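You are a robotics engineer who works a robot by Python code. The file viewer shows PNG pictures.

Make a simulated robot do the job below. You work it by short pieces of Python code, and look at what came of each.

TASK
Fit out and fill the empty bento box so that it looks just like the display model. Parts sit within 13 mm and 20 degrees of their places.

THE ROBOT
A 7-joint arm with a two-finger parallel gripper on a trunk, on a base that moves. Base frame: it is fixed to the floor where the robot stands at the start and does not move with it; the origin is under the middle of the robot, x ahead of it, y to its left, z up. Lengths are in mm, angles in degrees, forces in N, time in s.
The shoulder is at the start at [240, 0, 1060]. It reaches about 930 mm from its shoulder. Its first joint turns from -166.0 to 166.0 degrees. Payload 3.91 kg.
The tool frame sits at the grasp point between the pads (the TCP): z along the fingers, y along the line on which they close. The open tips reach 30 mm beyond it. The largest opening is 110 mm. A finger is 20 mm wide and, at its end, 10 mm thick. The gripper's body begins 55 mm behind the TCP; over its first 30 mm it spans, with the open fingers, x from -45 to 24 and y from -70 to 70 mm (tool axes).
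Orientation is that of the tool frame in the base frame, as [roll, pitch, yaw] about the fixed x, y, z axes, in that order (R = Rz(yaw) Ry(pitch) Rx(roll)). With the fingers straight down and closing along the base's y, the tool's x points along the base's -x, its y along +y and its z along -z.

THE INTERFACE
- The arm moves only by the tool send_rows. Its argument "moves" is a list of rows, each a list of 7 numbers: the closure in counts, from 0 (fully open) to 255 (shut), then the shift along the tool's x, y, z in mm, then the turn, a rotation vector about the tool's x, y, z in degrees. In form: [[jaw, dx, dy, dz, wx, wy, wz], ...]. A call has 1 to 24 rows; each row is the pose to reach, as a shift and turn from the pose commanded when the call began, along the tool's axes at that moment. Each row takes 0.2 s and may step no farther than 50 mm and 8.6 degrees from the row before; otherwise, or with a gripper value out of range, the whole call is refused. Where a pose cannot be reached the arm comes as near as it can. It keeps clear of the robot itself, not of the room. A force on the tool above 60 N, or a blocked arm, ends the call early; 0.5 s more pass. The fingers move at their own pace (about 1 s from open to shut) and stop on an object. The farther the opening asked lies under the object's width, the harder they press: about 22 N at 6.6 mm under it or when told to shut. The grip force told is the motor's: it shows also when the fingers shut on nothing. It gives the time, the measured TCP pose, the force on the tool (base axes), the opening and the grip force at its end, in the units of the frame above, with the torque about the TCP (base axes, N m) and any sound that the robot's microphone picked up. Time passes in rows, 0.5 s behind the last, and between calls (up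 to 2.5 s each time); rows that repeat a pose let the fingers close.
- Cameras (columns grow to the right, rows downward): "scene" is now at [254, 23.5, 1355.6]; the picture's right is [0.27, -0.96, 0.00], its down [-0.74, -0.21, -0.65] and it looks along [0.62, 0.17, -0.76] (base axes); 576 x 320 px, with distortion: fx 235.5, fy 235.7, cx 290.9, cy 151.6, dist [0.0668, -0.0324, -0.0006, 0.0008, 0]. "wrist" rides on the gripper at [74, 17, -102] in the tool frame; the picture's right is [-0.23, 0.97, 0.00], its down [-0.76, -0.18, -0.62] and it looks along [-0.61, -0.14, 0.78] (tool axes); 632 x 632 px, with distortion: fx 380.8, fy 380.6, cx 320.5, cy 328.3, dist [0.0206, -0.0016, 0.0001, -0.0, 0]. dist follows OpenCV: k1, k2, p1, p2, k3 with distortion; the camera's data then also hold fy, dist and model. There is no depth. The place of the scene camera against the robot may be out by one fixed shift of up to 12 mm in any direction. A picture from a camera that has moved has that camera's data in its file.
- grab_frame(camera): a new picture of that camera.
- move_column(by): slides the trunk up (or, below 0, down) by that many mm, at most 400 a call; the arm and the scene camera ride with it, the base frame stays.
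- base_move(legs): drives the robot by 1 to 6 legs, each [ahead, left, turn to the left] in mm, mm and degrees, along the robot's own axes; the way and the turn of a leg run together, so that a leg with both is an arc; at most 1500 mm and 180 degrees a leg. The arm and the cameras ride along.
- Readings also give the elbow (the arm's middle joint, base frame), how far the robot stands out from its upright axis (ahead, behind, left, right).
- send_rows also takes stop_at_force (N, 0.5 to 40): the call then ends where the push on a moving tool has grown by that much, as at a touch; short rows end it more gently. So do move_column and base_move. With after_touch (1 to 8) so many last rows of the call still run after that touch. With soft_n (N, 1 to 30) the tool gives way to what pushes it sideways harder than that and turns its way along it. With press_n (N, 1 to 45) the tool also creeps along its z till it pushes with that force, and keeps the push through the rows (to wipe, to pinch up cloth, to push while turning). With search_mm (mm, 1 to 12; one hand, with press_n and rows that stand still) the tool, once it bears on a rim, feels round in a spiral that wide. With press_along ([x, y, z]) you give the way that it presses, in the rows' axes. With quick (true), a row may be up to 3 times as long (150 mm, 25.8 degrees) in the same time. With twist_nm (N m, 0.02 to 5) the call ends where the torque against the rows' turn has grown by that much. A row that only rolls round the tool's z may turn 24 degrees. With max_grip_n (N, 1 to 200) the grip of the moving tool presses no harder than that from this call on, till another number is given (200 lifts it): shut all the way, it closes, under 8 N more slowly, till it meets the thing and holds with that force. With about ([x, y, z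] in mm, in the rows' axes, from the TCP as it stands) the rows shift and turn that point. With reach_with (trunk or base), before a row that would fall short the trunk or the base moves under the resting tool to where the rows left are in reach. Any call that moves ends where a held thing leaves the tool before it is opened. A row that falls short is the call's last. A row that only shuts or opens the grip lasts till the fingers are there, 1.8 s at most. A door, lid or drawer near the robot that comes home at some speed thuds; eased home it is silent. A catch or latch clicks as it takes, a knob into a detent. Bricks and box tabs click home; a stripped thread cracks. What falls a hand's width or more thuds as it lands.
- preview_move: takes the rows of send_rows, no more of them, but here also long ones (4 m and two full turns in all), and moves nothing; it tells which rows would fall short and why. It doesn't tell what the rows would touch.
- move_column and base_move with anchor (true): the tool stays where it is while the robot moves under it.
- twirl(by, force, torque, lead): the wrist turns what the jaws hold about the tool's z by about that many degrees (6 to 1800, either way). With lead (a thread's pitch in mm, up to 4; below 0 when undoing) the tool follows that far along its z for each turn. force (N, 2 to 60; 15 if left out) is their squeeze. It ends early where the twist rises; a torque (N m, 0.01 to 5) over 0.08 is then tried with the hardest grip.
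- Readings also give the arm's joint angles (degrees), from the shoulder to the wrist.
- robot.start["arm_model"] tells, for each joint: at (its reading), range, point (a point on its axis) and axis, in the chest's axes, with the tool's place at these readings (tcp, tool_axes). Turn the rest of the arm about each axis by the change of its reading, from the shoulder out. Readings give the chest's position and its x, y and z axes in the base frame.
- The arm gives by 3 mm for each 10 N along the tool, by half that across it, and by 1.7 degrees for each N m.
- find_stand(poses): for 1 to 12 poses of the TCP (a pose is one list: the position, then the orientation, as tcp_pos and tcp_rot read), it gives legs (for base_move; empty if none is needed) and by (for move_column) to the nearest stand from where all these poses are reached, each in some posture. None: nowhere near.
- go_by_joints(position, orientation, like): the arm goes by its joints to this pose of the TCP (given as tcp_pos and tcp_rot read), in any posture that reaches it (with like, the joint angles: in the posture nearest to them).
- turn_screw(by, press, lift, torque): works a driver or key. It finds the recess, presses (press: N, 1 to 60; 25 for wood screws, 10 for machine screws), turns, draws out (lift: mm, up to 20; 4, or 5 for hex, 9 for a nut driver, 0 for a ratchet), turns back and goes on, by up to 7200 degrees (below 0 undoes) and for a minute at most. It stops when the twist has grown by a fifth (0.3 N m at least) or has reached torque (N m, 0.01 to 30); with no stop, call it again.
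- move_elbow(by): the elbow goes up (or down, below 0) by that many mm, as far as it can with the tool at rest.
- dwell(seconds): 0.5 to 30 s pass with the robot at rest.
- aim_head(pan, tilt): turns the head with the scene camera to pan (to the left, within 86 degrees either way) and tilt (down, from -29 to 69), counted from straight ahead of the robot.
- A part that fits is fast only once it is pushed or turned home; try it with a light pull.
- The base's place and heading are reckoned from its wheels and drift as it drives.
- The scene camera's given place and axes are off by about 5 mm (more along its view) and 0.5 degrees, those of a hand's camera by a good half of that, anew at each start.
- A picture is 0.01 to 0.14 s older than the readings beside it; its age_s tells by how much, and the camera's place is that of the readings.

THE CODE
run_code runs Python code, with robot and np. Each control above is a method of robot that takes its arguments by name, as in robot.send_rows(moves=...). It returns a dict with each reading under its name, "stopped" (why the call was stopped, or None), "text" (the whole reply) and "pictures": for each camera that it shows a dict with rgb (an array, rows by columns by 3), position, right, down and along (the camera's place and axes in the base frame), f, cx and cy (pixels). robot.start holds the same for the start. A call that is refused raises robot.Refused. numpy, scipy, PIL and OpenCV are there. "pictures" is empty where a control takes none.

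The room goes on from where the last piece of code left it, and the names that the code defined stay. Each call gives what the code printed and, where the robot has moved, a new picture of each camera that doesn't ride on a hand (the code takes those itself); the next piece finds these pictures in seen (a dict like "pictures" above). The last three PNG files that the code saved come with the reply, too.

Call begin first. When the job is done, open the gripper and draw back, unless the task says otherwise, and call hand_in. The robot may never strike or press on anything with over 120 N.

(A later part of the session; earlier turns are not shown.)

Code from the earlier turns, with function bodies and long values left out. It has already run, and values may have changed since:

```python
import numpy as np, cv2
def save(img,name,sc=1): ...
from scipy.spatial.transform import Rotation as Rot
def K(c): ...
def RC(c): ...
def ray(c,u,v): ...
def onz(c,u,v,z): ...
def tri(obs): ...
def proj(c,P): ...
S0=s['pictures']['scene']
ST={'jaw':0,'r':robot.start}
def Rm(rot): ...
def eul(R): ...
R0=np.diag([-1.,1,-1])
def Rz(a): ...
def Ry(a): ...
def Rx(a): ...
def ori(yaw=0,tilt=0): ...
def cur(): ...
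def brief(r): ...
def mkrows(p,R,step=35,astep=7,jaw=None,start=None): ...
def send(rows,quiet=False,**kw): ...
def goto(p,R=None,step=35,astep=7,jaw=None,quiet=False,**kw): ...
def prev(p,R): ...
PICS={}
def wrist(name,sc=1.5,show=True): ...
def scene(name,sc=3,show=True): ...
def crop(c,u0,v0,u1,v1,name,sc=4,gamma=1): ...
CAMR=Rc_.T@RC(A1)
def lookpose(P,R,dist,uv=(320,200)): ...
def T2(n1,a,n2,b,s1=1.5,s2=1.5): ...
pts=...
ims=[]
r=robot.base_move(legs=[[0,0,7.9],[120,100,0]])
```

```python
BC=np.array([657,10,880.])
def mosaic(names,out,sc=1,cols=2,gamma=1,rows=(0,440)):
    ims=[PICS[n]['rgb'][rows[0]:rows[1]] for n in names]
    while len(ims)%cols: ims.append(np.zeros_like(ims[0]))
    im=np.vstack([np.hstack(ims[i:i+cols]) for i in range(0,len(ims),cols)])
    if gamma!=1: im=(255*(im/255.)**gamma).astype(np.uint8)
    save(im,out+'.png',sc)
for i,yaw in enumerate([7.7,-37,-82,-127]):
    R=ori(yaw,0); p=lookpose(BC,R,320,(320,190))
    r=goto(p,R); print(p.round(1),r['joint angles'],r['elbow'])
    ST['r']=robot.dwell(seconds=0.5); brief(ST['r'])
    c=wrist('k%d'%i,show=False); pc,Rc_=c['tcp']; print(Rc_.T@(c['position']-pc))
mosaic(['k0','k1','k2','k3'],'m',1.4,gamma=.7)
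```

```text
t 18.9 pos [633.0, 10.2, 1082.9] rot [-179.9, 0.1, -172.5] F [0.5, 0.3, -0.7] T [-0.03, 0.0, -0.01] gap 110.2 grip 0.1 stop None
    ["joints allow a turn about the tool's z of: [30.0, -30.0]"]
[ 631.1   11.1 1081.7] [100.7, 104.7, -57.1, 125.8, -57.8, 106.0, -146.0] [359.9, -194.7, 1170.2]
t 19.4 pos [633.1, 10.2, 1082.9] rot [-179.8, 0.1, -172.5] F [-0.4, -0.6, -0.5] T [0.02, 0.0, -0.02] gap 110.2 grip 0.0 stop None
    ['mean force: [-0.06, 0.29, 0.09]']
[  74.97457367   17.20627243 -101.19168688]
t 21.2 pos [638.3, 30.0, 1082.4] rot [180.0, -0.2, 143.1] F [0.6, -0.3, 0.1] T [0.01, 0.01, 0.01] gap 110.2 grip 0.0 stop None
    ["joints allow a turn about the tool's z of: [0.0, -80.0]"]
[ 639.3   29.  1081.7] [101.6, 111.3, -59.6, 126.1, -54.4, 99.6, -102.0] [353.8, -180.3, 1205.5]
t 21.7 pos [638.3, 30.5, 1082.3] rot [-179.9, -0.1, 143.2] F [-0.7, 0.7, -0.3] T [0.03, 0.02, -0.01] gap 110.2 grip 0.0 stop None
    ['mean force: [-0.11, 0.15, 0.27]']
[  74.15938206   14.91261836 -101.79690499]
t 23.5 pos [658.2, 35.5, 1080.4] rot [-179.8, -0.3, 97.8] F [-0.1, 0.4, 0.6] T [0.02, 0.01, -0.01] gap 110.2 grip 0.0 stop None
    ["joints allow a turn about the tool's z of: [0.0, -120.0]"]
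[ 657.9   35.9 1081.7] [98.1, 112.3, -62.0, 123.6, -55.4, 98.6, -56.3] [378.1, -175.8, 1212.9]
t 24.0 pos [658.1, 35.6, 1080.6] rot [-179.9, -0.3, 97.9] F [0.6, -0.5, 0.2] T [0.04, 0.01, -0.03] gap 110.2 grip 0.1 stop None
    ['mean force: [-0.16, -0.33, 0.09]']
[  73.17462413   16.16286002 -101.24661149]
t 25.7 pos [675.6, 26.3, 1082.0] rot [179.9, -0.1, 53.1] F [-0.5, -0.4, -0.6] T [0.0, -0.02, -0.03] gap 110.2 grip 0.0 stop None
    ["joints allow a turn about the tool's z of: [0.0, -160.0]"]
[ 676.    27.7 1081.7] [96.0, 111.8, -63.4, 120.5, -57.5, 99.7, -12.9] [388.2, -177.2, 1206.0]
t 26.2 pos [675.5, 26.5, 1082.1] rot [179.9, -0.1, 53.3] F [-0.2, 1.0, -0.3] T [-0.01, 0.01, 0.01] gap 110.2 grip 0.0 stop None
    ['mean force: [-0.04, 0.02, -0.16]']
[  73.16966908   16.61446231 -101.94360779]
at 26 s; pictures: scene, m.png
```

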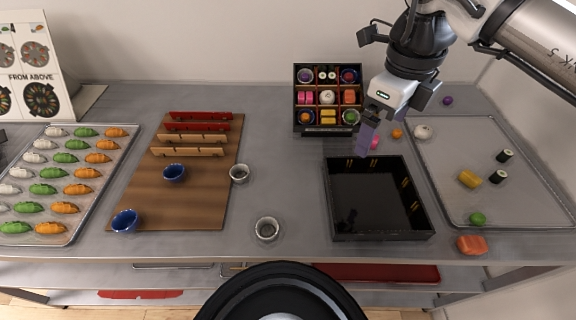

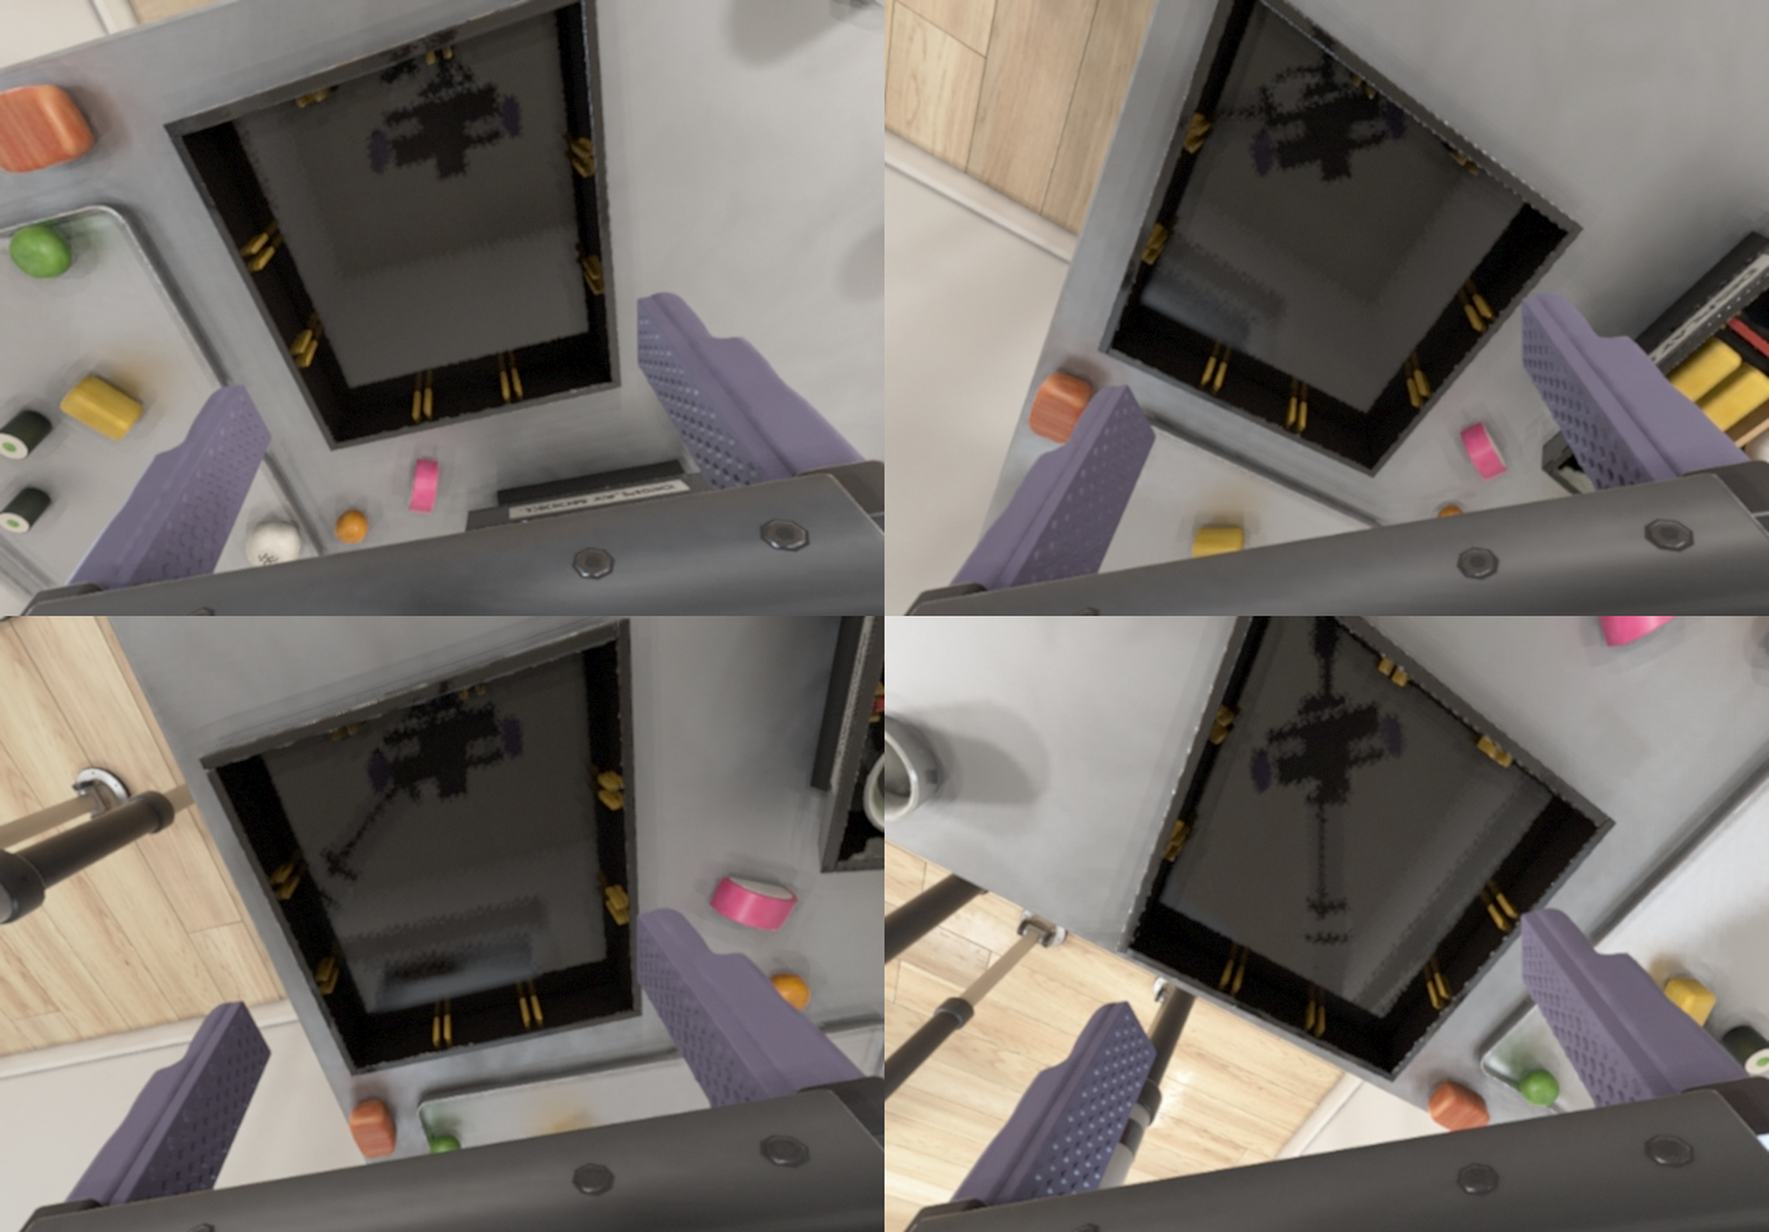

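```python
def mp(i,u,v,sc=1.4,cols=2,h=440): return ((u+.5)/sc-.5-632*(i%cols),(v+.5)/sc-.5-h*(i//cols))
obs={'NR':[(0,165,126),(1,1099,350),(2,355,1074),(3,1393,1080)],'FR':[(0,331,449),(1,1372,476),(2,641,1015),(3,1615,823)],'FL':[(0,620,386),(1,1582,229),(2,629,619)],'NL':[(2,202,762),(3,1121,951)],'green':[(0,40,251),(3,1539,1086)]}
for k,o in obs.items(): print(k,tri([(PICS['k%d'%i],)+mp(i,u,v) for i,u,v in o]))
print('feet',tri([(PICS['k2'],)+mp(2,100,795),(PICS['k3'],)+mp(3,1040,930)]), onz(PICS['k2'],*mp(2,100,795),0),onz(PICS['k3'],*mp(3,1040,930),0),onz(PICS['k3'],*mp(3,1170,990),0))
for n,c in PICS.items():
    if 'tcp' in c:
        pc,Rc_=c['tcp']; print(n,(Rc_.T@(c['position']-pc)).round(1),Rot.from_matrix(CAMR.T@Rc_.T@RC(c)).as_rotvec(degrees=True).round(2))
crop('k2',130,0,480,340,'c1',4,0.6)
```

```text
NR (array([ 577.1, -114.5,  890.1]), [3.1, 3.4, 1.4, 4.2])
FR (array([771.1, -83.9, 888.2]), [3.0, 2.8, 1.3, 3.9])
FL (array([739.4, 110.1, 889.6]), [2.3, 1.3, 2.6])
NL (array([545.3,  80.6, 892.9]), [1.6, 1.6])
green (array([ 632.6, -222.7,  863.6]), [4.2, 4.2])
feet (array([ 598.4,   96.3, 1030.7]), [22.5, 22.5]) [-48.03645633 -54.03273513   0.        ] [-95.92989767 268.30272268   0.        ] [-41.78410222 -38.5617314    0.        ]
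a1 [  74.6   19.1 -101.3] [-0. -0.  0.]
a2 [  72.7   17.7 -102.1] [ 0.2  -0.05  0.3 ]
a3 [  73.9   17.1 -101.7] [ 0.13 -0.04  0.07]
b0 [  73.2   16.7 -102.2] [0.06 0.01 0.05]
k0 [  75.    17.2 -101.2] [0.19 0.11 0.19]
k1 [  74.2   14.9 -101.8] [ 0.22 -0.02  0.21]
k2 [  73.2   16.2 -101.2] [ 0.11 -0.04  0.08]
k3 [  73.2   16.6 -101.9] [ 0.15 -0.2   0.11]
at 26 s; pictures: c1.png
```

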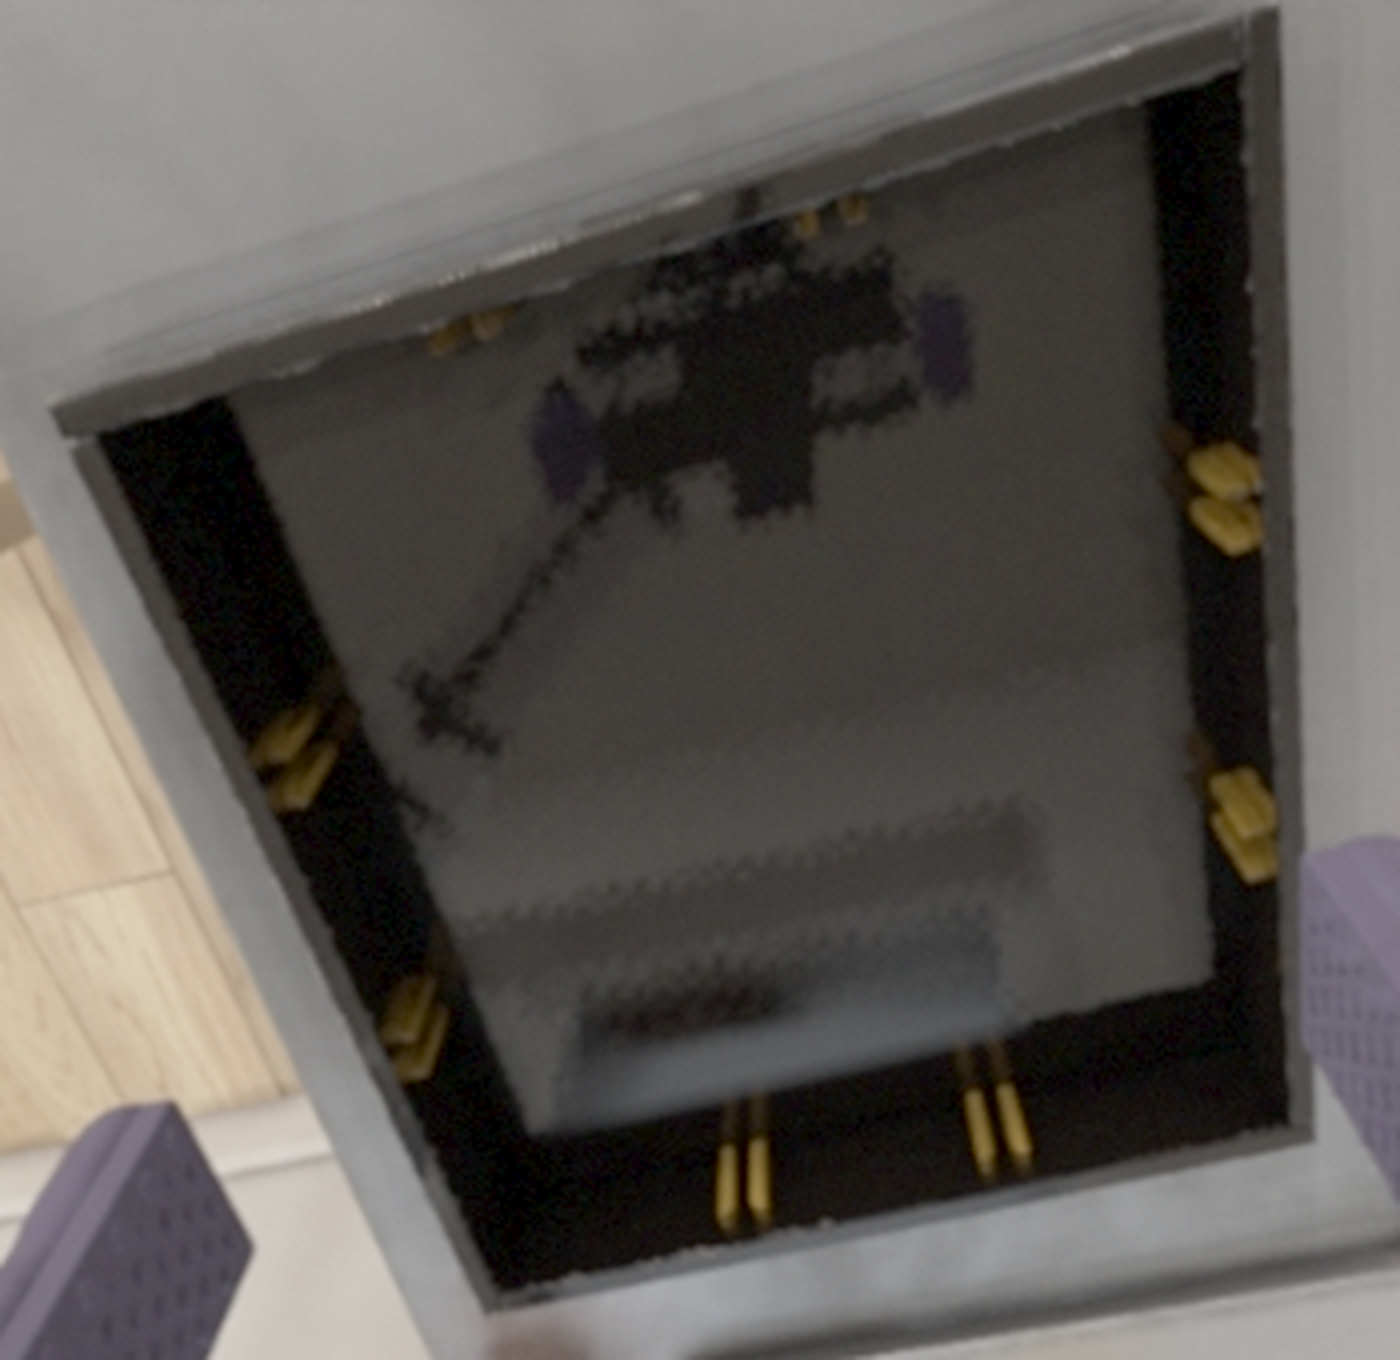

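```python
views=[(-172,0,330),(-82,20,330),(-82,-18,360),(7.7,20,330),(7.7,-15,380)]
for i,(yaw,tilt,d) in enumerate(views):
    R=ori(yaw,tilt); p=lookpose(BC,R,d,(320,190))
    r=goto(p,R); print(p.round(1),r['joint angles'],r['elbow'])
    ST['r']=robot.dwell(seconds=0.5)
    c=wrist('k%d'%(i+4),show=False)
mosaic(['k4','k5','k6','k7','k8'],'m',1,cols=3,gamma=.7)
```

```text
t 28.1 pos [684.8, 10.0, 1091.1] rot [-179.8, -0.1, 7.7] F [0.9, 0.8, -1.0] T [-0.01, 0.02, 0.02] gap 110.2 grip 0.1 stop None
    ["joints allow a turn about the tool's z of: [0.0, -210.0]"]
[ 686.1    8.8 1091.2] [96.0, 112.3, -64.3, 117.0, -58.0, 100.5, 29.2] [385.4, -175.7, 1211.1]
t 31.9 pos [670.7, -35.0, 1088.1] rot [179.9, -20.0, 98.0] F [-0.5, 1.0, -1.2] T [0.01, 0.02, -0.02] gap 110.2 grip 0.0 stop None
    ["joints allow a turn about the tool's z of: [30.0, -110.0]"]
[ 668.5  -34.1 1088.3] [101.8, 103.7, -65.1, 109.0, -48.0, 102.3, -71.3] [357.6, -200.8, 1159.0]
t 34.0 pos [645.5, 119.5, 1095.8] rot [179.8, 18.0, 97.8] F [0.9, 0.3, 1.1] T [-0.02, 0.01, 0.0] gap 110.2 grip 0.1 stop None
    ["joints allow a turn about the tool's z of: [0.0, -140.0]"]
[ 649.1  120.2 1096.1] [77.9, 115.3, -57.7, 129.0, -59.7, 111.6, -31.7] [482.1, -139.3, 1232.4]
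t 37.7 pos [702.7, 24.0, 1091.5] rot [-179.6, -19.9, -172.8] F [-0.1, 0.5, 0.6] T [-0.04, 0.0, 0.01] gap 110.2 grip 0.0 stop None
    ["joints allow a turn about the tool's z of: [0.0, -20.0]"]
[ 701.2   21.3 1088.3] [81.5, 114.1, -73.6, 105.0, -51.9, 115.5, -147.5] [469.5, -153.0, 1214.3]
t 39.6 pos [546.4, 3.7, 1118.5] rot [-180.0, 15.2, -172.5] F [0.3, -0.7, -0.1] T [0.01, 0.0, -0.05] gap 110.2 grip 0.0 stop None
    ["joints allow a turn about the tool's z of: [0.0, -30.0]"]
[ 547.1    4.2 1118.3] [114.3, 94.4, -36.7, 136.2, -53.0, 107.4, -146.6] [262.5, -197.3, 1114.6]
at 40 s; pictures: scene, m.png
```

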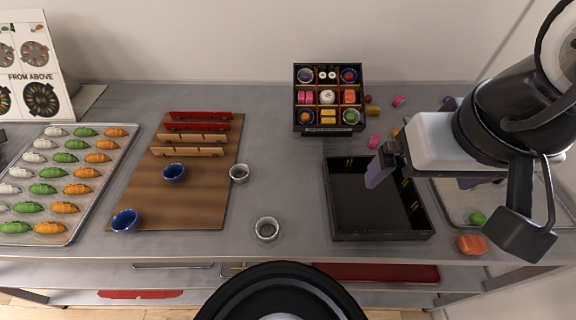

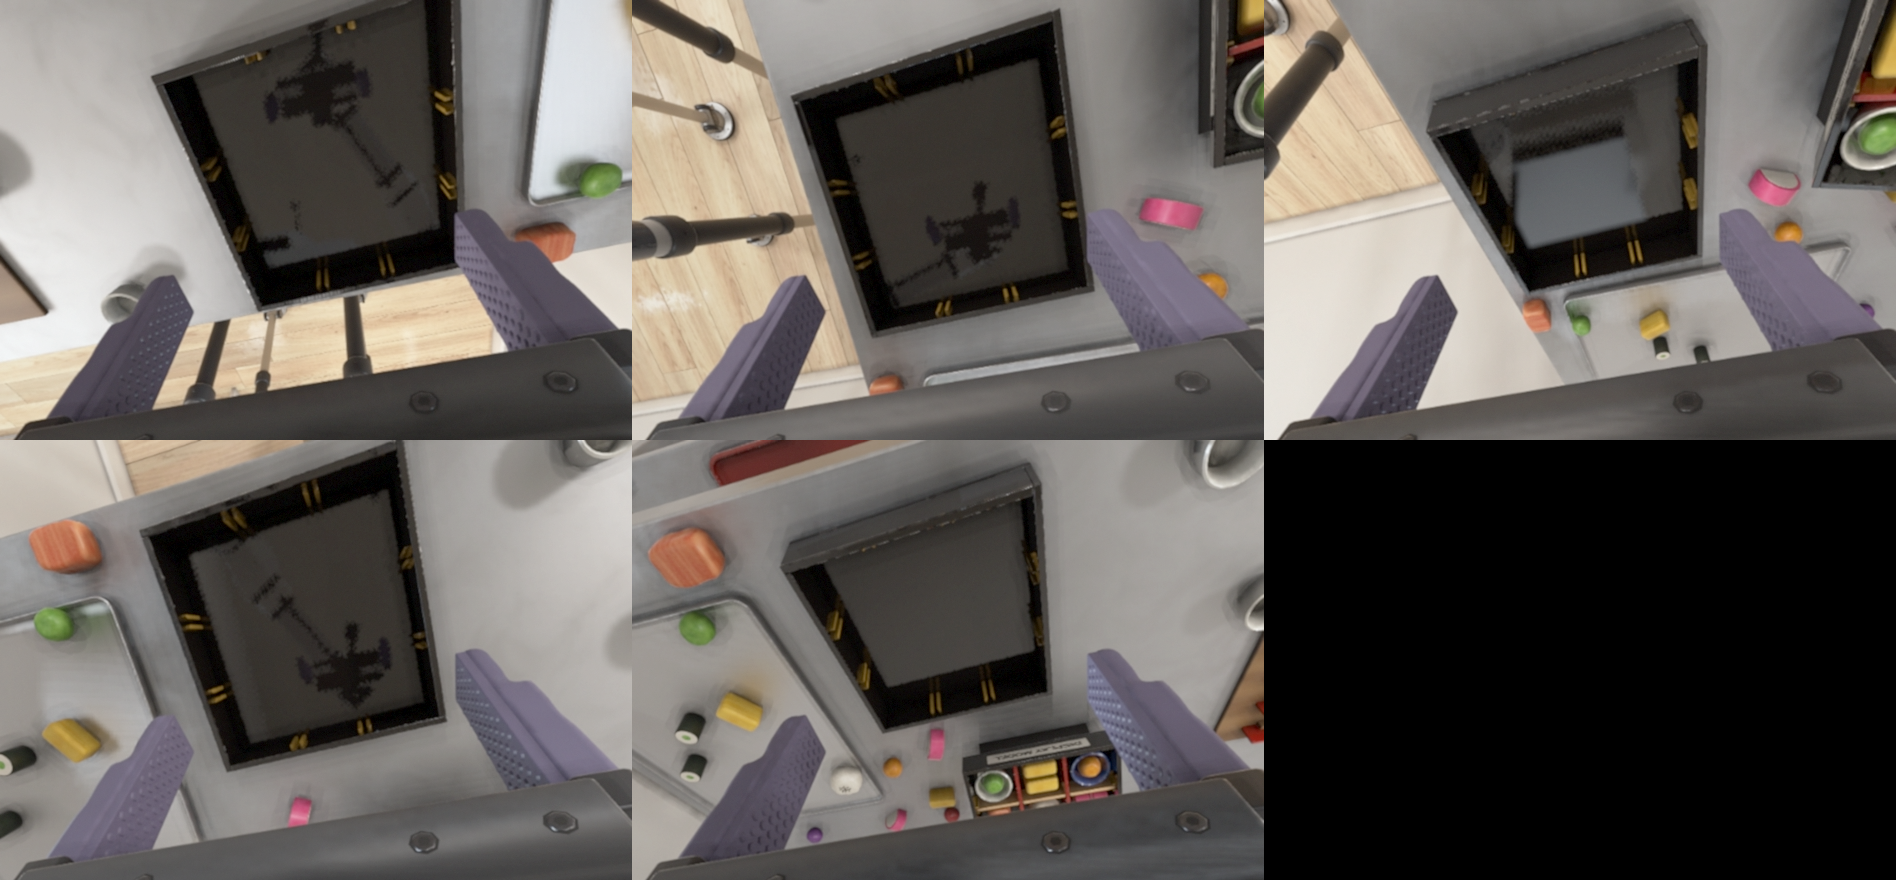

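```python
from scipy.optimize import least_squares
from scipy.ndimage import map_coordinates, gaussian_filter
GM=np.zeros((632,632),np.uint8)
poly=np.array([(0,690),(40,630),(75,625),(165,490),(195,480),(232,418),(262,410),(292,465),(232,612),(760,525),(683,392),(683,320),(722,312),(765,360),(800,360),(925,493),(948,493),(948,948),(0,948)])/1.5
cv2.fillPoly(GM,[poly.astype(np.int32)],1); GM=cv2.dilate(GM,np.ones((13,13),np.uint8))
def corr(c,d):
    c2=dict(c); R=RC(c); c2['position']=np.array(c['position'])+R@np.array(d[:3]); R2=R@Rot.from_rotvec(np.radians(d[3:6])).as_matrix()
    c2['right'],c2['down'],c2['along']=R2.T; return c2
def boxcorn(b):
    cx,cy,yaw,ha,hb,z=b
    return np.array([cx,cy,z])+np.array([[-ha,-hb,0],[ha,-hb,0],[ha,hb,0],[-ha,hb,0]])@Rz(yaw).T
def edgepts(c,b,rng=5,mask=GM,n=30):
    C=boxcorn(b); g=gaussian_filter((c['rgb'].astype(float)).mean(2),0.6); out=[]
    cen=C.mean(0)
    for s in range(4):
        A,B=C[s],C[(s+1)%4]; nrm=(A+B)/2-cen; nrm/=np.linalg.norm(nrm)
        if (c['position']-A)@nrm>-3: continue
        for t in np.linspace(.06,.94,n):
            P=A+(B-A)*t; q=proj(c,[P,P+(B-A)*.01,P+nrm])
            if not(8<q[0,0]<624 and 8<q[0,1]<624) or mask[int(q[0,1]),int(q[0,0])]: continue
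            tg=q[1]-q[0]; tg/=np.linalg.norm(tg); nn=np.array([-tg[1],tg[0]]); 
            if nn@(q[2]-q[0])<0: nn=-nn
            ss=np.arange(-rng,rng+.01,.25); 
            v=np.mean([map_coordinates(g,[q[0,1]+ss*nn[1]+k*tg[1],q[0,0]+ss*nn[0]+k*tg[0]],order=1) for k in (-2,-1,0,1,2)],0)
            dv=gaussian_filter(np.gradient(v),1.5); i=np.argmax(dv)
            if i<2 or i>len(ss)-3 or dv[i]<2: continue
            w=dv[i-2:i+3]; off=-(np.polyfit(np.arange(-2,3),w,2)[1])/(2*np.polyfit(np.arange(-2,3),w,2)[0])
            out.append((s,*(q[0]+nn*(ss[i]+.25*np.clip(off,-1,1)))))
    return np.array(out)
def normpts(c,uv):
    n=cv2.undistortPoints(np.array(uv,float).reshape(-1,1,2),K(c),np.array(c['dist'],float))[:,0]
    return np.c_[n,np.ones(len(n))]
def edgeres(c,b,E,N):
    C=(boxcorn(b)-c['position'])@RC(c); L=np.cross(C,np.roll(C,-1,0)); L/=np.linalg.norm(L[:,:2],axis=1)[:,None]
    return (L[E[:,0].astype(int)]*N).sum(1)*c['f']
names=['k%d'%i for i in range(9)]
b=np.array([658,-2,9.2,98.5,98.5,890]); d=np.zeros(6); dv_=np.zeros((9,6))
def run(perview,rng):
    global b,d,dv_
    Es=[edgepts(corr(corr(PICS[n],d),dv_[i]),b,rng) for i,n in enumerate(names)]; Ns=[normpts(PICS[n],E[:,1:]) for n,E in zip(names,Es)]
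    def f(x):
        V=x[12:].reshape(-1,6) if perview else np.zeros((9,6))
        rs=[edgeres(corr(corr(PICS[n],x[6:12]),V[i]),x[:6],Es[i],Ns[i]) for i,n in enumerate(names)]
        f.rs=rs
        return np.concatenate([np.concatenate(rs)/.6,x[6:9]/3,x[9:12]/.4]+([(V/np.array([.7,.7,.7,.1,.1,.1])).ravel()] if perview else []))
    x0=np.r_[b,d,dv_.ravel()] if perview else np.r_[b,d]
    o=least_squares(f,x0,loss='soft_l1'); b=o.x[:6]; d=o.x[6:12]
    if perview: dv_=o.x[12:].reshape(-1,6)
    f(o.x); print(b.round(2),d.round(2),[round(float(np.sqrt(np.median(r**2))),2) for r in f.rs],[len(E) for E in Es])
for rng in (9,5,4): run(False,rng)
b_nf,d_nf=b.copy(),d.copy()
run(True,4); run(True,3); print(dv_.round(2))
```

```text
[ 6.6026e+02 -4.1000e-01  9.6500e+00  9.8780e+01  9.8680e+01  8.9133e+02] [ 0.53 -1.32  0.45 -0.3   0.61  0.09] [0.36, 0.61, 0.42, 0.2, 1.14, 0.21, 0.92, 0.23, 0.69] [89, 84, 79, 98, 56, 109, 90, 118, 90]
[ 6.6036e+02 -3.4000e-01  9.7100e+00  9.9370e+01  9.9230e+01  8.9162e+02] [ 0.28 -0.74 -1.61 -0.32  0.68  0.08] [0.28, 0.66, 0.37, 0.33, 0.76, 0.14, 1.06, 0.24, 0.56] [81, 84, 78, 104, 79, 110, 85, 118, 90]
[ 6.6039e+02 -3.6000e-01  9.7100e+00  9.9330e+01  9.9230e+01  8.9223e+02] [ 0.78  0.51 -1.75 -0.14  0.6   0.04] [0.26, 0.78, 0.31, 0.34, 0.77, 0.14, 0.83, 0.23, 0.41] [90, 85, 77, 103, 73, 110, 72, 118, 89]
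[ 6.5974e+02 -5.4000e-01  8.4600e+00  9.8970e+01  9.8850e+01  8.9192e+02] [ 2.51 -0.02 -0.7  -0.14 -0.13  1.02] [0.08, 0.09, 0.09, 0.15, 0.1, 0.09, 0.09, 0.13, 0.12] [90, 85, 76, 103, 75, 110, 62, 118, 83]
[ 6.5970e+02 -4.7000e-01  8.3700e+00  9.9030e+01  9.8920e+01  8.9162e+02] [ 2.62 -0.07 -0.64 -0.13 -0.18  1.1 ] [0.08, 0.09, 0.09, 0.15, 0.11, 0.09, 0.09, 0.13, 0.11] [90, 85, 79, 103, 74, 110, 66, 118, 83]
[[-0.02 -0.15 -0.26  0.05  0.   -0.12]
 [ 0.39 -0.62 -0.08  0.04  0.09 -0.04]
 [-0.18 -0.28 -0.59  0.03 -0.03 -0.06]
 [-0.29  0.01  0.09 -0.06 -0.04 -0.03]
 [ 0.76 -0.03 -0.42 -0.01  0.05  0.02]
 [-0.03  0.16  0.27 -0.03 -0.01  0.05]
 [-0.08  0.55 -0.07 -0.06 -0.1   0.01]
 [ 0.21  0.02  0.6   0.04 -0.02  0.05]
 [-0.45  0.29  0.45 -0.01  0.04  0.46]]
at 40 s; pictures: none, as the robot has not moved
```

```python
dv_=np.zeros((9,6)); run(False,4); run(False,3)
views=[(-82,0,[657,80,1120]),(-82,0,[657,-30,1120]),(-82,0,[720,35,1140]),(-82,0,[600,35,1140]),(7.7,0,[700,-70,1140]),(7.7,0,[640,90,1140])]
for i,(yaw,tilt,p) in enumerate(views):
    R=ori(yaw,tilt)
    r=goto(p,R,quiet=True)
    ST['r']=robot.dwell(seconds=1)
    c=wrist('k%d'%(i+9),show=False)
mosaic(['k%d'%i for i in range(9,15)],'m',1,cols=3,gamma=.7)
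```

```text
[ 6.6045e+02 -3.8000e-01  1.0000e+01  9.9720e+01  9.9610e+01  8.9245e+02] [ 0.58  1.44 -2.98 -0.07  0.73 -0.23] [0.21, 0.78, 0.28, 0.36, 0.83, 0.15, 0.71, 0.23, 0.38] [90, 86, 75, 105, 80, 110, 66, 118, 87]
[ 6.6056e+02 -4.0000e-01  1.0240e+01  1.0016e+02  1.0005e+02  8.9262e+02] [ 0.68  2.31 -4.36 -0.02  0.82 -0.47] [0.2, 0.79, 0.28, 0.36, 0.76, 0.15, 0.74, 0.23, 0.31] [90, 85, 79, 102, 74, 110, 71, 118, 75]
at 57 s; pictures: scene, m.png
```

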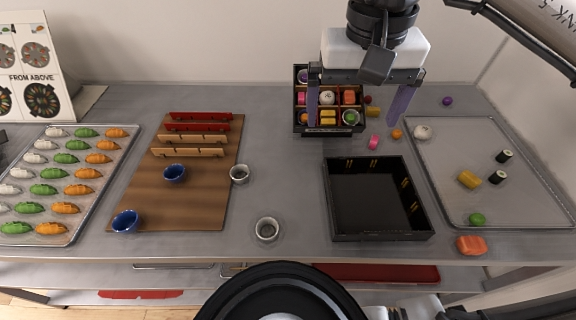

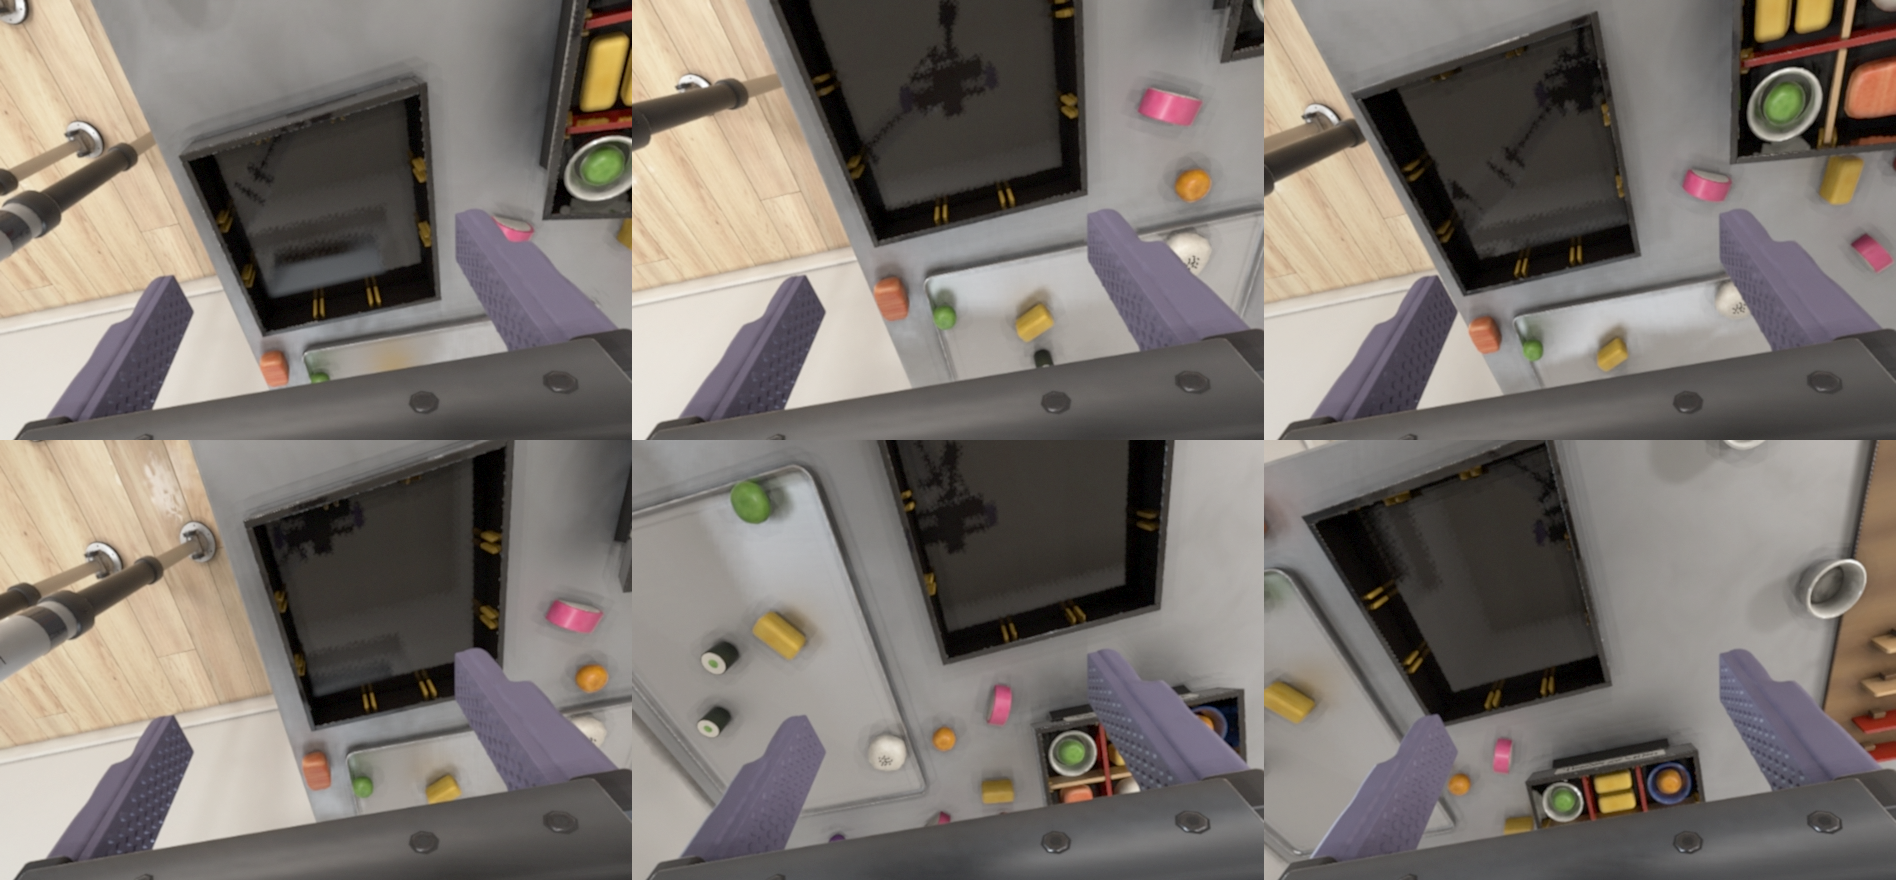

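```python
names=['k%d'%i for i in range(15)]; NV=len(names)
b=np.array([659.8,-.5,9.3,98.9,98.9,891.6]); d=np.array([1,0,0,-.2,.3,.3]); dv_=np.zeros((NV,6))
def rob(r,s=1.5): return np.sign(r)*np.sqrt(2*s*s*(np.sqrt(1+(r/s)**2)-1))
def run(rng,sg=(.6,.1)):
    global b,d,dv_
    Es=[edgepts(corr(corr(PICS[n],d),dv_[i]),b,rng) for i,n in enumerate(names)]; Ns=[normpts(PICS[n],E[:,1:]) for n,E in zip(names,Es)]
    def f(x):
        V=x[12:].reshape(-1,6)
        rs=[edgeres(corr(corr(PICS[n],x[6:12]),V[i]),x[:6],Es[i],Ns[i]) for i,n in enumerate(names)]
        f.rs=rs
        return np.concatenate([rob(np.concatenate(rs)/.3)*.5,x[6:9]/3,x[9:12]/.5,[(x[3]-x[4])/.1],(V/np.repeat(sg,3)).ravel()])
    o=least_squares(f,np.r_[b,d,dv_.ravel()]); b=o.x[:6]; d=o.x[6:12]; dv_=o.x[12:].reshape(-1,6)
    sd=np.sqrt(np.diag(np.linalg.inv(o.jac.T@o.jac)))[:12]
    f(o.x); print(b.round(2),d.round(2),sd.round(2),[round(float(np.sqrt(np.median(r**2))),2) for r in f.rs])
np.set_printoptions(suppress=True,linewidth=160)
run(8);run(4);run(3)
for i,n in enumerate(names):
    c=PICS[n]; pc,Rc_=c['tcp']
    c2=corr(corr(c,d),dv_[i])
    print(n,dv_[i].round(2),(Rc_.T@(c['position']-pc)).round(1),(Rc_.T@(c2['position']-pc)).round(1),Rot.from_matrix(CAMR.T@Rc_.T@RC(c)).as_rotvec(degrees=True).round(2),Rot.from_matrix(CAMR.T@Rc_.T@RC(c2)).as_rotvec(degrees=True).round(2))
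```

```text
[659.8   -0.54   9.22 100.13 100.02 887.07] [ 1.99 -1.89 -0.33 -0.24  0.26  0.35] [0.28 0.29 0.21 0.37 0.37 1.32 0.54 0.93 1.48 0.07 0.13 0.17] [0.17, 0.11, 0.09, 0.16, 0.15, 0.12, 0.19, 0.16, 0.12, 0.12, 0.1, 0.09, 0.09, 0.08, 0.09]
[659.94  -0.57   9.28 100.12 100.03 886.93] [ 1.89 -1.86 -0.15 -0.23  0.3   0.31] [0.28 0.29 0.21 0.37 0.37 1.32 0.53 0.93 1.48 0.07 0.13 0.17] [0.06, 0.1, 0.09, 0.15, 0.11, 0.09, 0.18, 0.17, 0.12, 0.09, 0.09, 0.09, 0.08, 0.06, 0.08]
[659.95  -0.57   9.25 100.13 100.04 886.8 ] [ 1.92 -1.89 -0.05 -0.22  0.29  0.33] [0.28 0.29 0.21 0.37 0.37 1.31 0.53 0.93 1.48 0.07 0.13 0.17] [0.06, 0.1, 0.09, 0.15, 0.11, 0.09, 0.19, 0.17, 0.11, 0.09, 0.1, 0.08, 0.08, 0.05, 0.08]
k0 [-0.24 -0.35 -0.32  0.1  -0.01 -0.1 ] [  75.    17.2 -101.2] [  76.5   19.3 -100.1] [0.19 0.11 0.19] [0.08 0.39 0.42]
k1 [ 0.2  -0.73 -0.24  0.11  0.08 -0.03] [  74.2   14.9 -101.8] [  75.8   17.5 -100.4] [ 0.22 -0.02  0.21] [0.11 0.35 0.51]
k2 [-0.27 -0.43 -0.53  0.1  -0.05 -0.04] [  73.2   16.2 -101.2] [  74.9   18.3 -100.2] [ 0.11 -0.04  0.08] [-0.01  0.21  0.37]
k3 [-0.51 -0.18 -0.07  0.01 -0.04 -0.01] [  73.2   16.6 -101.9] [  74.5   18.4 -100.7] [ 0.15 -0.2   0.11] [-0.06  0.06  0.43]
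k4 [ 0.46 -0.18 -0.64  0.05  0.05  0.04] [  73.3   16.4 -101.2] [  74.8   19.2 -100.5] [ 0.17 -0.1   0.09] [0.01 0.24 0.45]
k5 [ 0.16  0.62  0.46 -0.11 -0.02  0.05] [  73.8   16.4 -102.4] [  74.    18.6 -101.3] [ 0.17 -0.09  0.07] [-0.17  0.18  0.45]
k6 [ 0.12  0.61  1.55 -0.25 -0.   -0.07] [  73.6   17.3 -101.8] [ 73.2  19.3 -99.9] [ 0.27 -0.02  0.11] [-0.2   0.26  0.38]
k7 [ 0.34  0.49  0.68 -0.05 -0.03  0.05] [  73.9   17.7 -100.9] [ 74.1  20.1 -99.6] [ 0.16 -0.16  0.25] [-0.12  0.1   0.63]
k8 [ 0.04  0.01  0.59 -0.01  0.03  0.23] [  73.8   16.2 -101.2] [ 74.5  18.4 -99.6] [ 0.17 -0.07  0.11] [-0.06  0.25  0.67]
k9 [ 0.51  0.04 -0.11 -0.    0.08  0.04] [  74.2   17.  -102.1] [  75.2   19.7 -101.1] [ 0.16 -0.19  0.1 ] [-0.06  0.18  0.47]
k10 [-0.42  0.31 -1.07  0.01 -0.05 -0.09] [  72.6   16.7 -102.2] [  74.2   18.6 -102.1] [ 0.28 -0.02  0.24] [0.08 0.22 0.48]
k11 [-0.21 -0.05  0.28 -0.03 -0.03 -0.02] [  74.9   17.1 -102.7] [  75.8   19.1 -101.3] [ 0.19 -0.08  0.09] [-0.06  0.19  0.4 ]
k12 [-0.34 -0.31 -0.17  0.07 -0.06  0.  ] [  73.6   16.2 -101.4] [  75.1   18.2 -100.2] [ 0.22 -0.04  0.19] [0.07 0.19 0.52]
k13 [-0.25  0.02  0.15 -0.02 -0.04 -0.03] [  75.3   18.4 -102.1] [  76.2   20.3 -100.8] [ 0.14 -0.16  0.08] [-0.1   0.09  0.37]
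k14 [ 0.48  0.03 -0.57  0.02  0.1  -0.  ] [  74.1   16.2 -103.4] [  75.4   19.  -102.7] [ 0.16 -0.19  0.11] [-0.03  0.19  0.44]
at 57 s; pictures: none, as the robot has not moved
```

```python
Es=[edgepts(corr(corr(PICS[n],d),dv_[i]),b,3) for i,n in enumerate(names)]; Ns=[normpts(PICS[n],E[:,1:]) for n,E in zip(names,Es)]
def fit2(sg,intr):
    def f(x):
        V=x[17:].reshape(-1,6)
        rs=[]
        for i,n in enumerate(names):
            N=Ns[i].copy(); N[:,:2]=N[:,:2]*(1+x[13]/100+x[16]/100*(N[:,:2]**2).sum(1)[:,None])+x[14:16]/380
            rs.append(edgeres(corr(corr(PICS[n],x[6:12]),V[i]),x[:6],Es[i],N)-x[12])
        f.rs=rs
        return np.concatenate([rob(np.concatenate(rs)/.3)*.5,x[6:9]/3,x[9:12]/.5,[(x[3]-x[4])/.1,x[12]/1],x[13:17]/np.array([1,3,3,1])/intr,(V/np.repeat(sg,3)).ravel()])
    o=least_squares(f,np.r_[b,d,np.zeros(5),dv_.ravel()]); x=o.x
    sd=np.sqrt(np.diag(np.linalg.inv(o.jac.T@o.jac)))[:17]
    f(x); print(round(o.cost),x[:6].round(2),x[6:12].round(2),x[12:17].round(2),'\n  sd',sd.round(2),'\n  V',x[17:].reshape(-1,6).std(0).round(2),[round(float(np.sqrt(np.mean(r**2))),2) for r in f.rs])
    return x
x1=fit2((.6,.1),.001); x2=fit2((.6,.1),1); x3=fit2((.05,.01),1); x4=fit2((.05,.01),.001)
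```

```text
124 [659.95  -0.57   9.25 100.01  99.92 886.86] [ 1.91 -2.01 -0.08 -0.25  0.29  0.33] [ 0.12 -0.    0.    0.    0.  ] 
  sd [0.28 0.29 0.21 0.54 0.54 1.33 0.53 1.01 1.49 0.11 0.13 0.17 0.4  0.   0.   0.   0.  ] 
  V [0.33 0.37 0.62 0.09 0.05 0.08] [0.11, 0.17, 0.14, 0.2, 0.32, 0.18, 0.35, 0.22, 0.99, 0.12, 0.15, 0.11, 0.14, 0.1, 0.11]
120 [659.95  -0.53   9.38 100.5  100.42 886.99] [ 1.41 -1.8  -2.67 -0.15  0.25  0.24] [-0.78 -0.99  1.08 -0.14 -0.27] 
  sd [0.28 0.29 0.22 0.61 0.61 1.34 0.57 1.03 1.94 0.21 0.14 0.18 0.57 0.48 0.5  1.2  0.27] 
  V [0.3  0.37 0.62 0.09 0.04 0.07] [0.11, 0.15, 0.14, 0.19, 0.32, 0.17, 0.34, 0.22, 1.0, 0.11, 0.15, 0.12, 0.14, 0.1, 0.09]
455 [660.39  -0.44   9.71 100.68 100.67 891.88] [ 0.22  1.39 -8.38 -0.32  0.55  0.03] [-1.35 -1.73  1.1  -2.21 -0.15] 
  sd [0.05 0.05 0.05 0.38 0.38 0.29 0.28 0.54 1.32 0.16 0.05 0.04 0.45 0.37 0.32 1.04 0.19] 
  V [0.08 0.05 0.02 0.01 0.02 0.01] [0.32, 0.67, 0.44, 0.3, 0.74, 0.22, 1.95, 0.27, 1.22, 0.52, 0.43, 0.32, 0.21, 0.42, 0.17]
468 [660.4   -0.45   9.7   99.26  99.26 891.59] [ 0.64 -0.57 -2.41 -0.34  0.64  0.03] [ 0.35 -0.    0.   -0.   -0.  ] 
  sd [0.05 0.04 0.05 0.2  0.2  0.26 0.25 0.33 0.33 0.06 0.04 0.04 0.24 0.   0.   0.   0.  ] 
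  V [0.08 0.05 0.02 0.01 0.02 0.01] [0.35, 0.64, 0.42, 0.35, 0.76, 0.23, 2.13, 0.3, 1.31, 0.55, 0.42, 0.26, 0.22, 0.45, 0.21]
at 57 s; pictures: none, as the robot has not moved
```

```python
D=d.copy(); BOX=b.copy()
def wrist(name,sc=1.5,show=True):
    c=robot.grab_frame(camera='wrist')['pictures']['wrist']; c['tcp']=cur(); c['raw']=dict(c); c=corr(c,D); PICS[name]=c
    if show: save(c['rgb'],name+'.png',sc)
    return c
# steadier TCP estimate from the camera's pose data
Ms=[(c['tcp'][1].T@(c['position']-c['tcp'][0]),c['tcp'][1].T@RC(c)) for n,c in PICS.items() if 'tcp' in c]
CAMP=np.mean([m[0] for m in Ms],0); CAMR=Rot.from_matrix([m[1] for m in Ms]).mean().as_matrix(); print(CAMP,len(Ms))
def campose(c=None):
    if c is None: c=robot.grab_frame(camera='wrist')['pictures']['wrist']
    c=c.get('raw',c)
    R=Rot.from_matrix(RC(c)@CAMR.T).as_matrix(); return np.array(c['position'])-R@CAMP,R
def cur_read(): return np.array(ST['r']['tcp_pos'],float),Rm(ST['r']['tcp_rot'])
def cur(): return campose()
def B(x,y,z,b=None):
    b=BOX if b is None else b
    return np.array([b[0],b[1],0])+Rz(b[2])@np.array([x,y,0.])+np.array([0,0,z])
def inB(P,b=None):
    b=BOX if b is None else b
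    return (np.array(P,float)-np.array([b[0],b[1],0]))@Rz(b[2])
def where():
    p,R=cur(); print('TCP',p.round(2),'inB',inB(p).round(2),'rot rel',Rot.from_matrix(R@R0.T).as_euler('xyz',degrees=True).round(2))
YB=BOX[2]
goto(B(0,0,1050),ori(YB-90)); where()
goto(B(32,-75,930),ori(YB-90)); print(B(32,-75,930)); where(); ST['r']=robot.dwell(seconds=.5); where()
wrist('g0')
```

```text
[  73.84113267   16.89822431 -101.8392441 ] 19
t 60.6 pos [662.4, -0.8, 1050.3] rot [-179.8, -0.2, 99.3] F [-0.2, 0.5, -0.5] T [0.0, -0.02, 0.03] gap 110.2 grip 0.1 stop None
    ["joints allow a turn about the tool's z of: [0.0, -110.0]"]
TCP [ 662.22   -1.78 1049.2 ] inB [   2.04   -1.56 1049.2 ] rot rel [ -0.14   0.16 -80.58]
t 62.0 pos [702.3, -67.5, 931.0] rot [179.9, 0.1, 99.5] F [-0.8, 0.3, 1.0] T [0.0, -0.01, 0.02] gap 110.2 grip 0.1 stop None
    ["joints allow a turn about the tool's z of: [110.0, -100.0]"]
[703.59631731 -69.44226505 930.        ]
TCP [702.42 -68.11 931.85] inB [ 31.05 -73.5  931.85] rot rel [  0.21  -0.04 -80.64]
TCP [702.2  -67.82 931.83] inB [ 30.88 -73.18 931.83] rot rel [  0.27  -0.11 -80.67]
at 62 s; pictures: scene, g0.png
```

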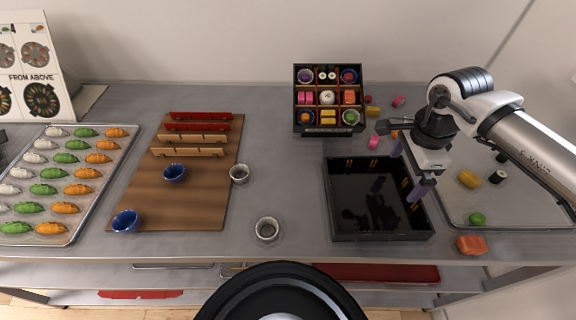

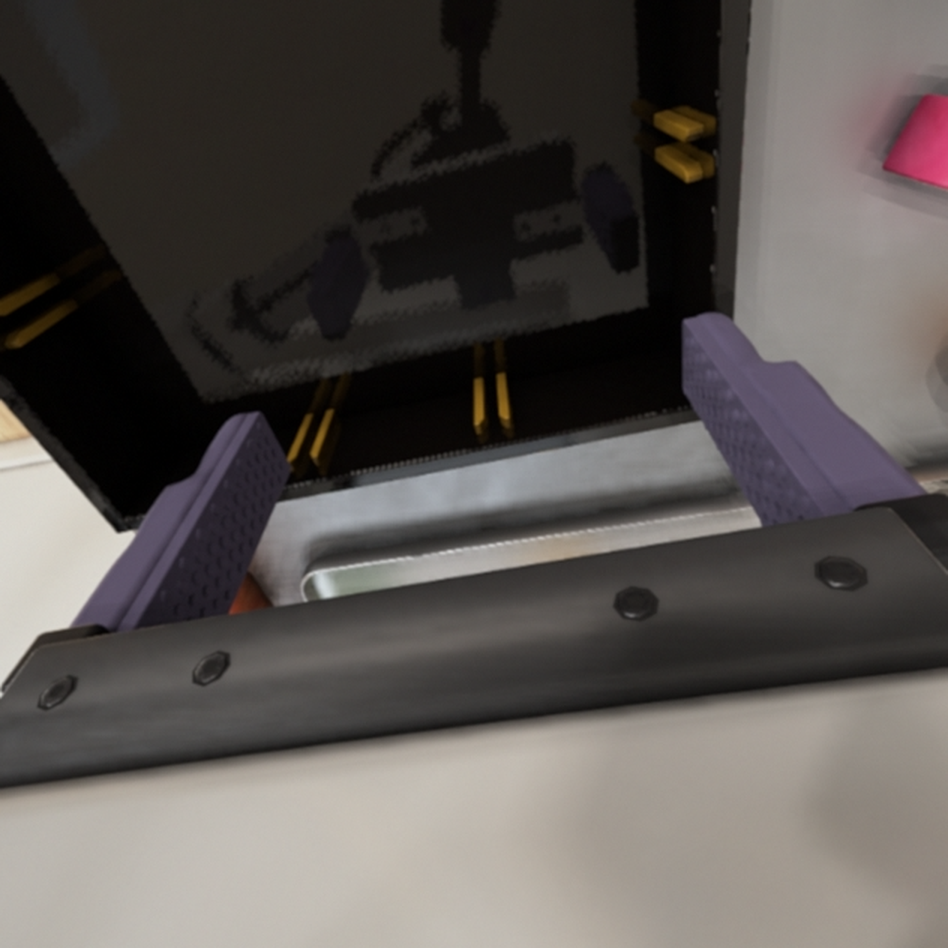

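```python
crop('g0',280,210,380,310,'c1',10,0.6)
crop('g0',410,50,510,150,'c2',10,0.6)
```

```text
at 62 s; pictures: c1.png, c2.png
```

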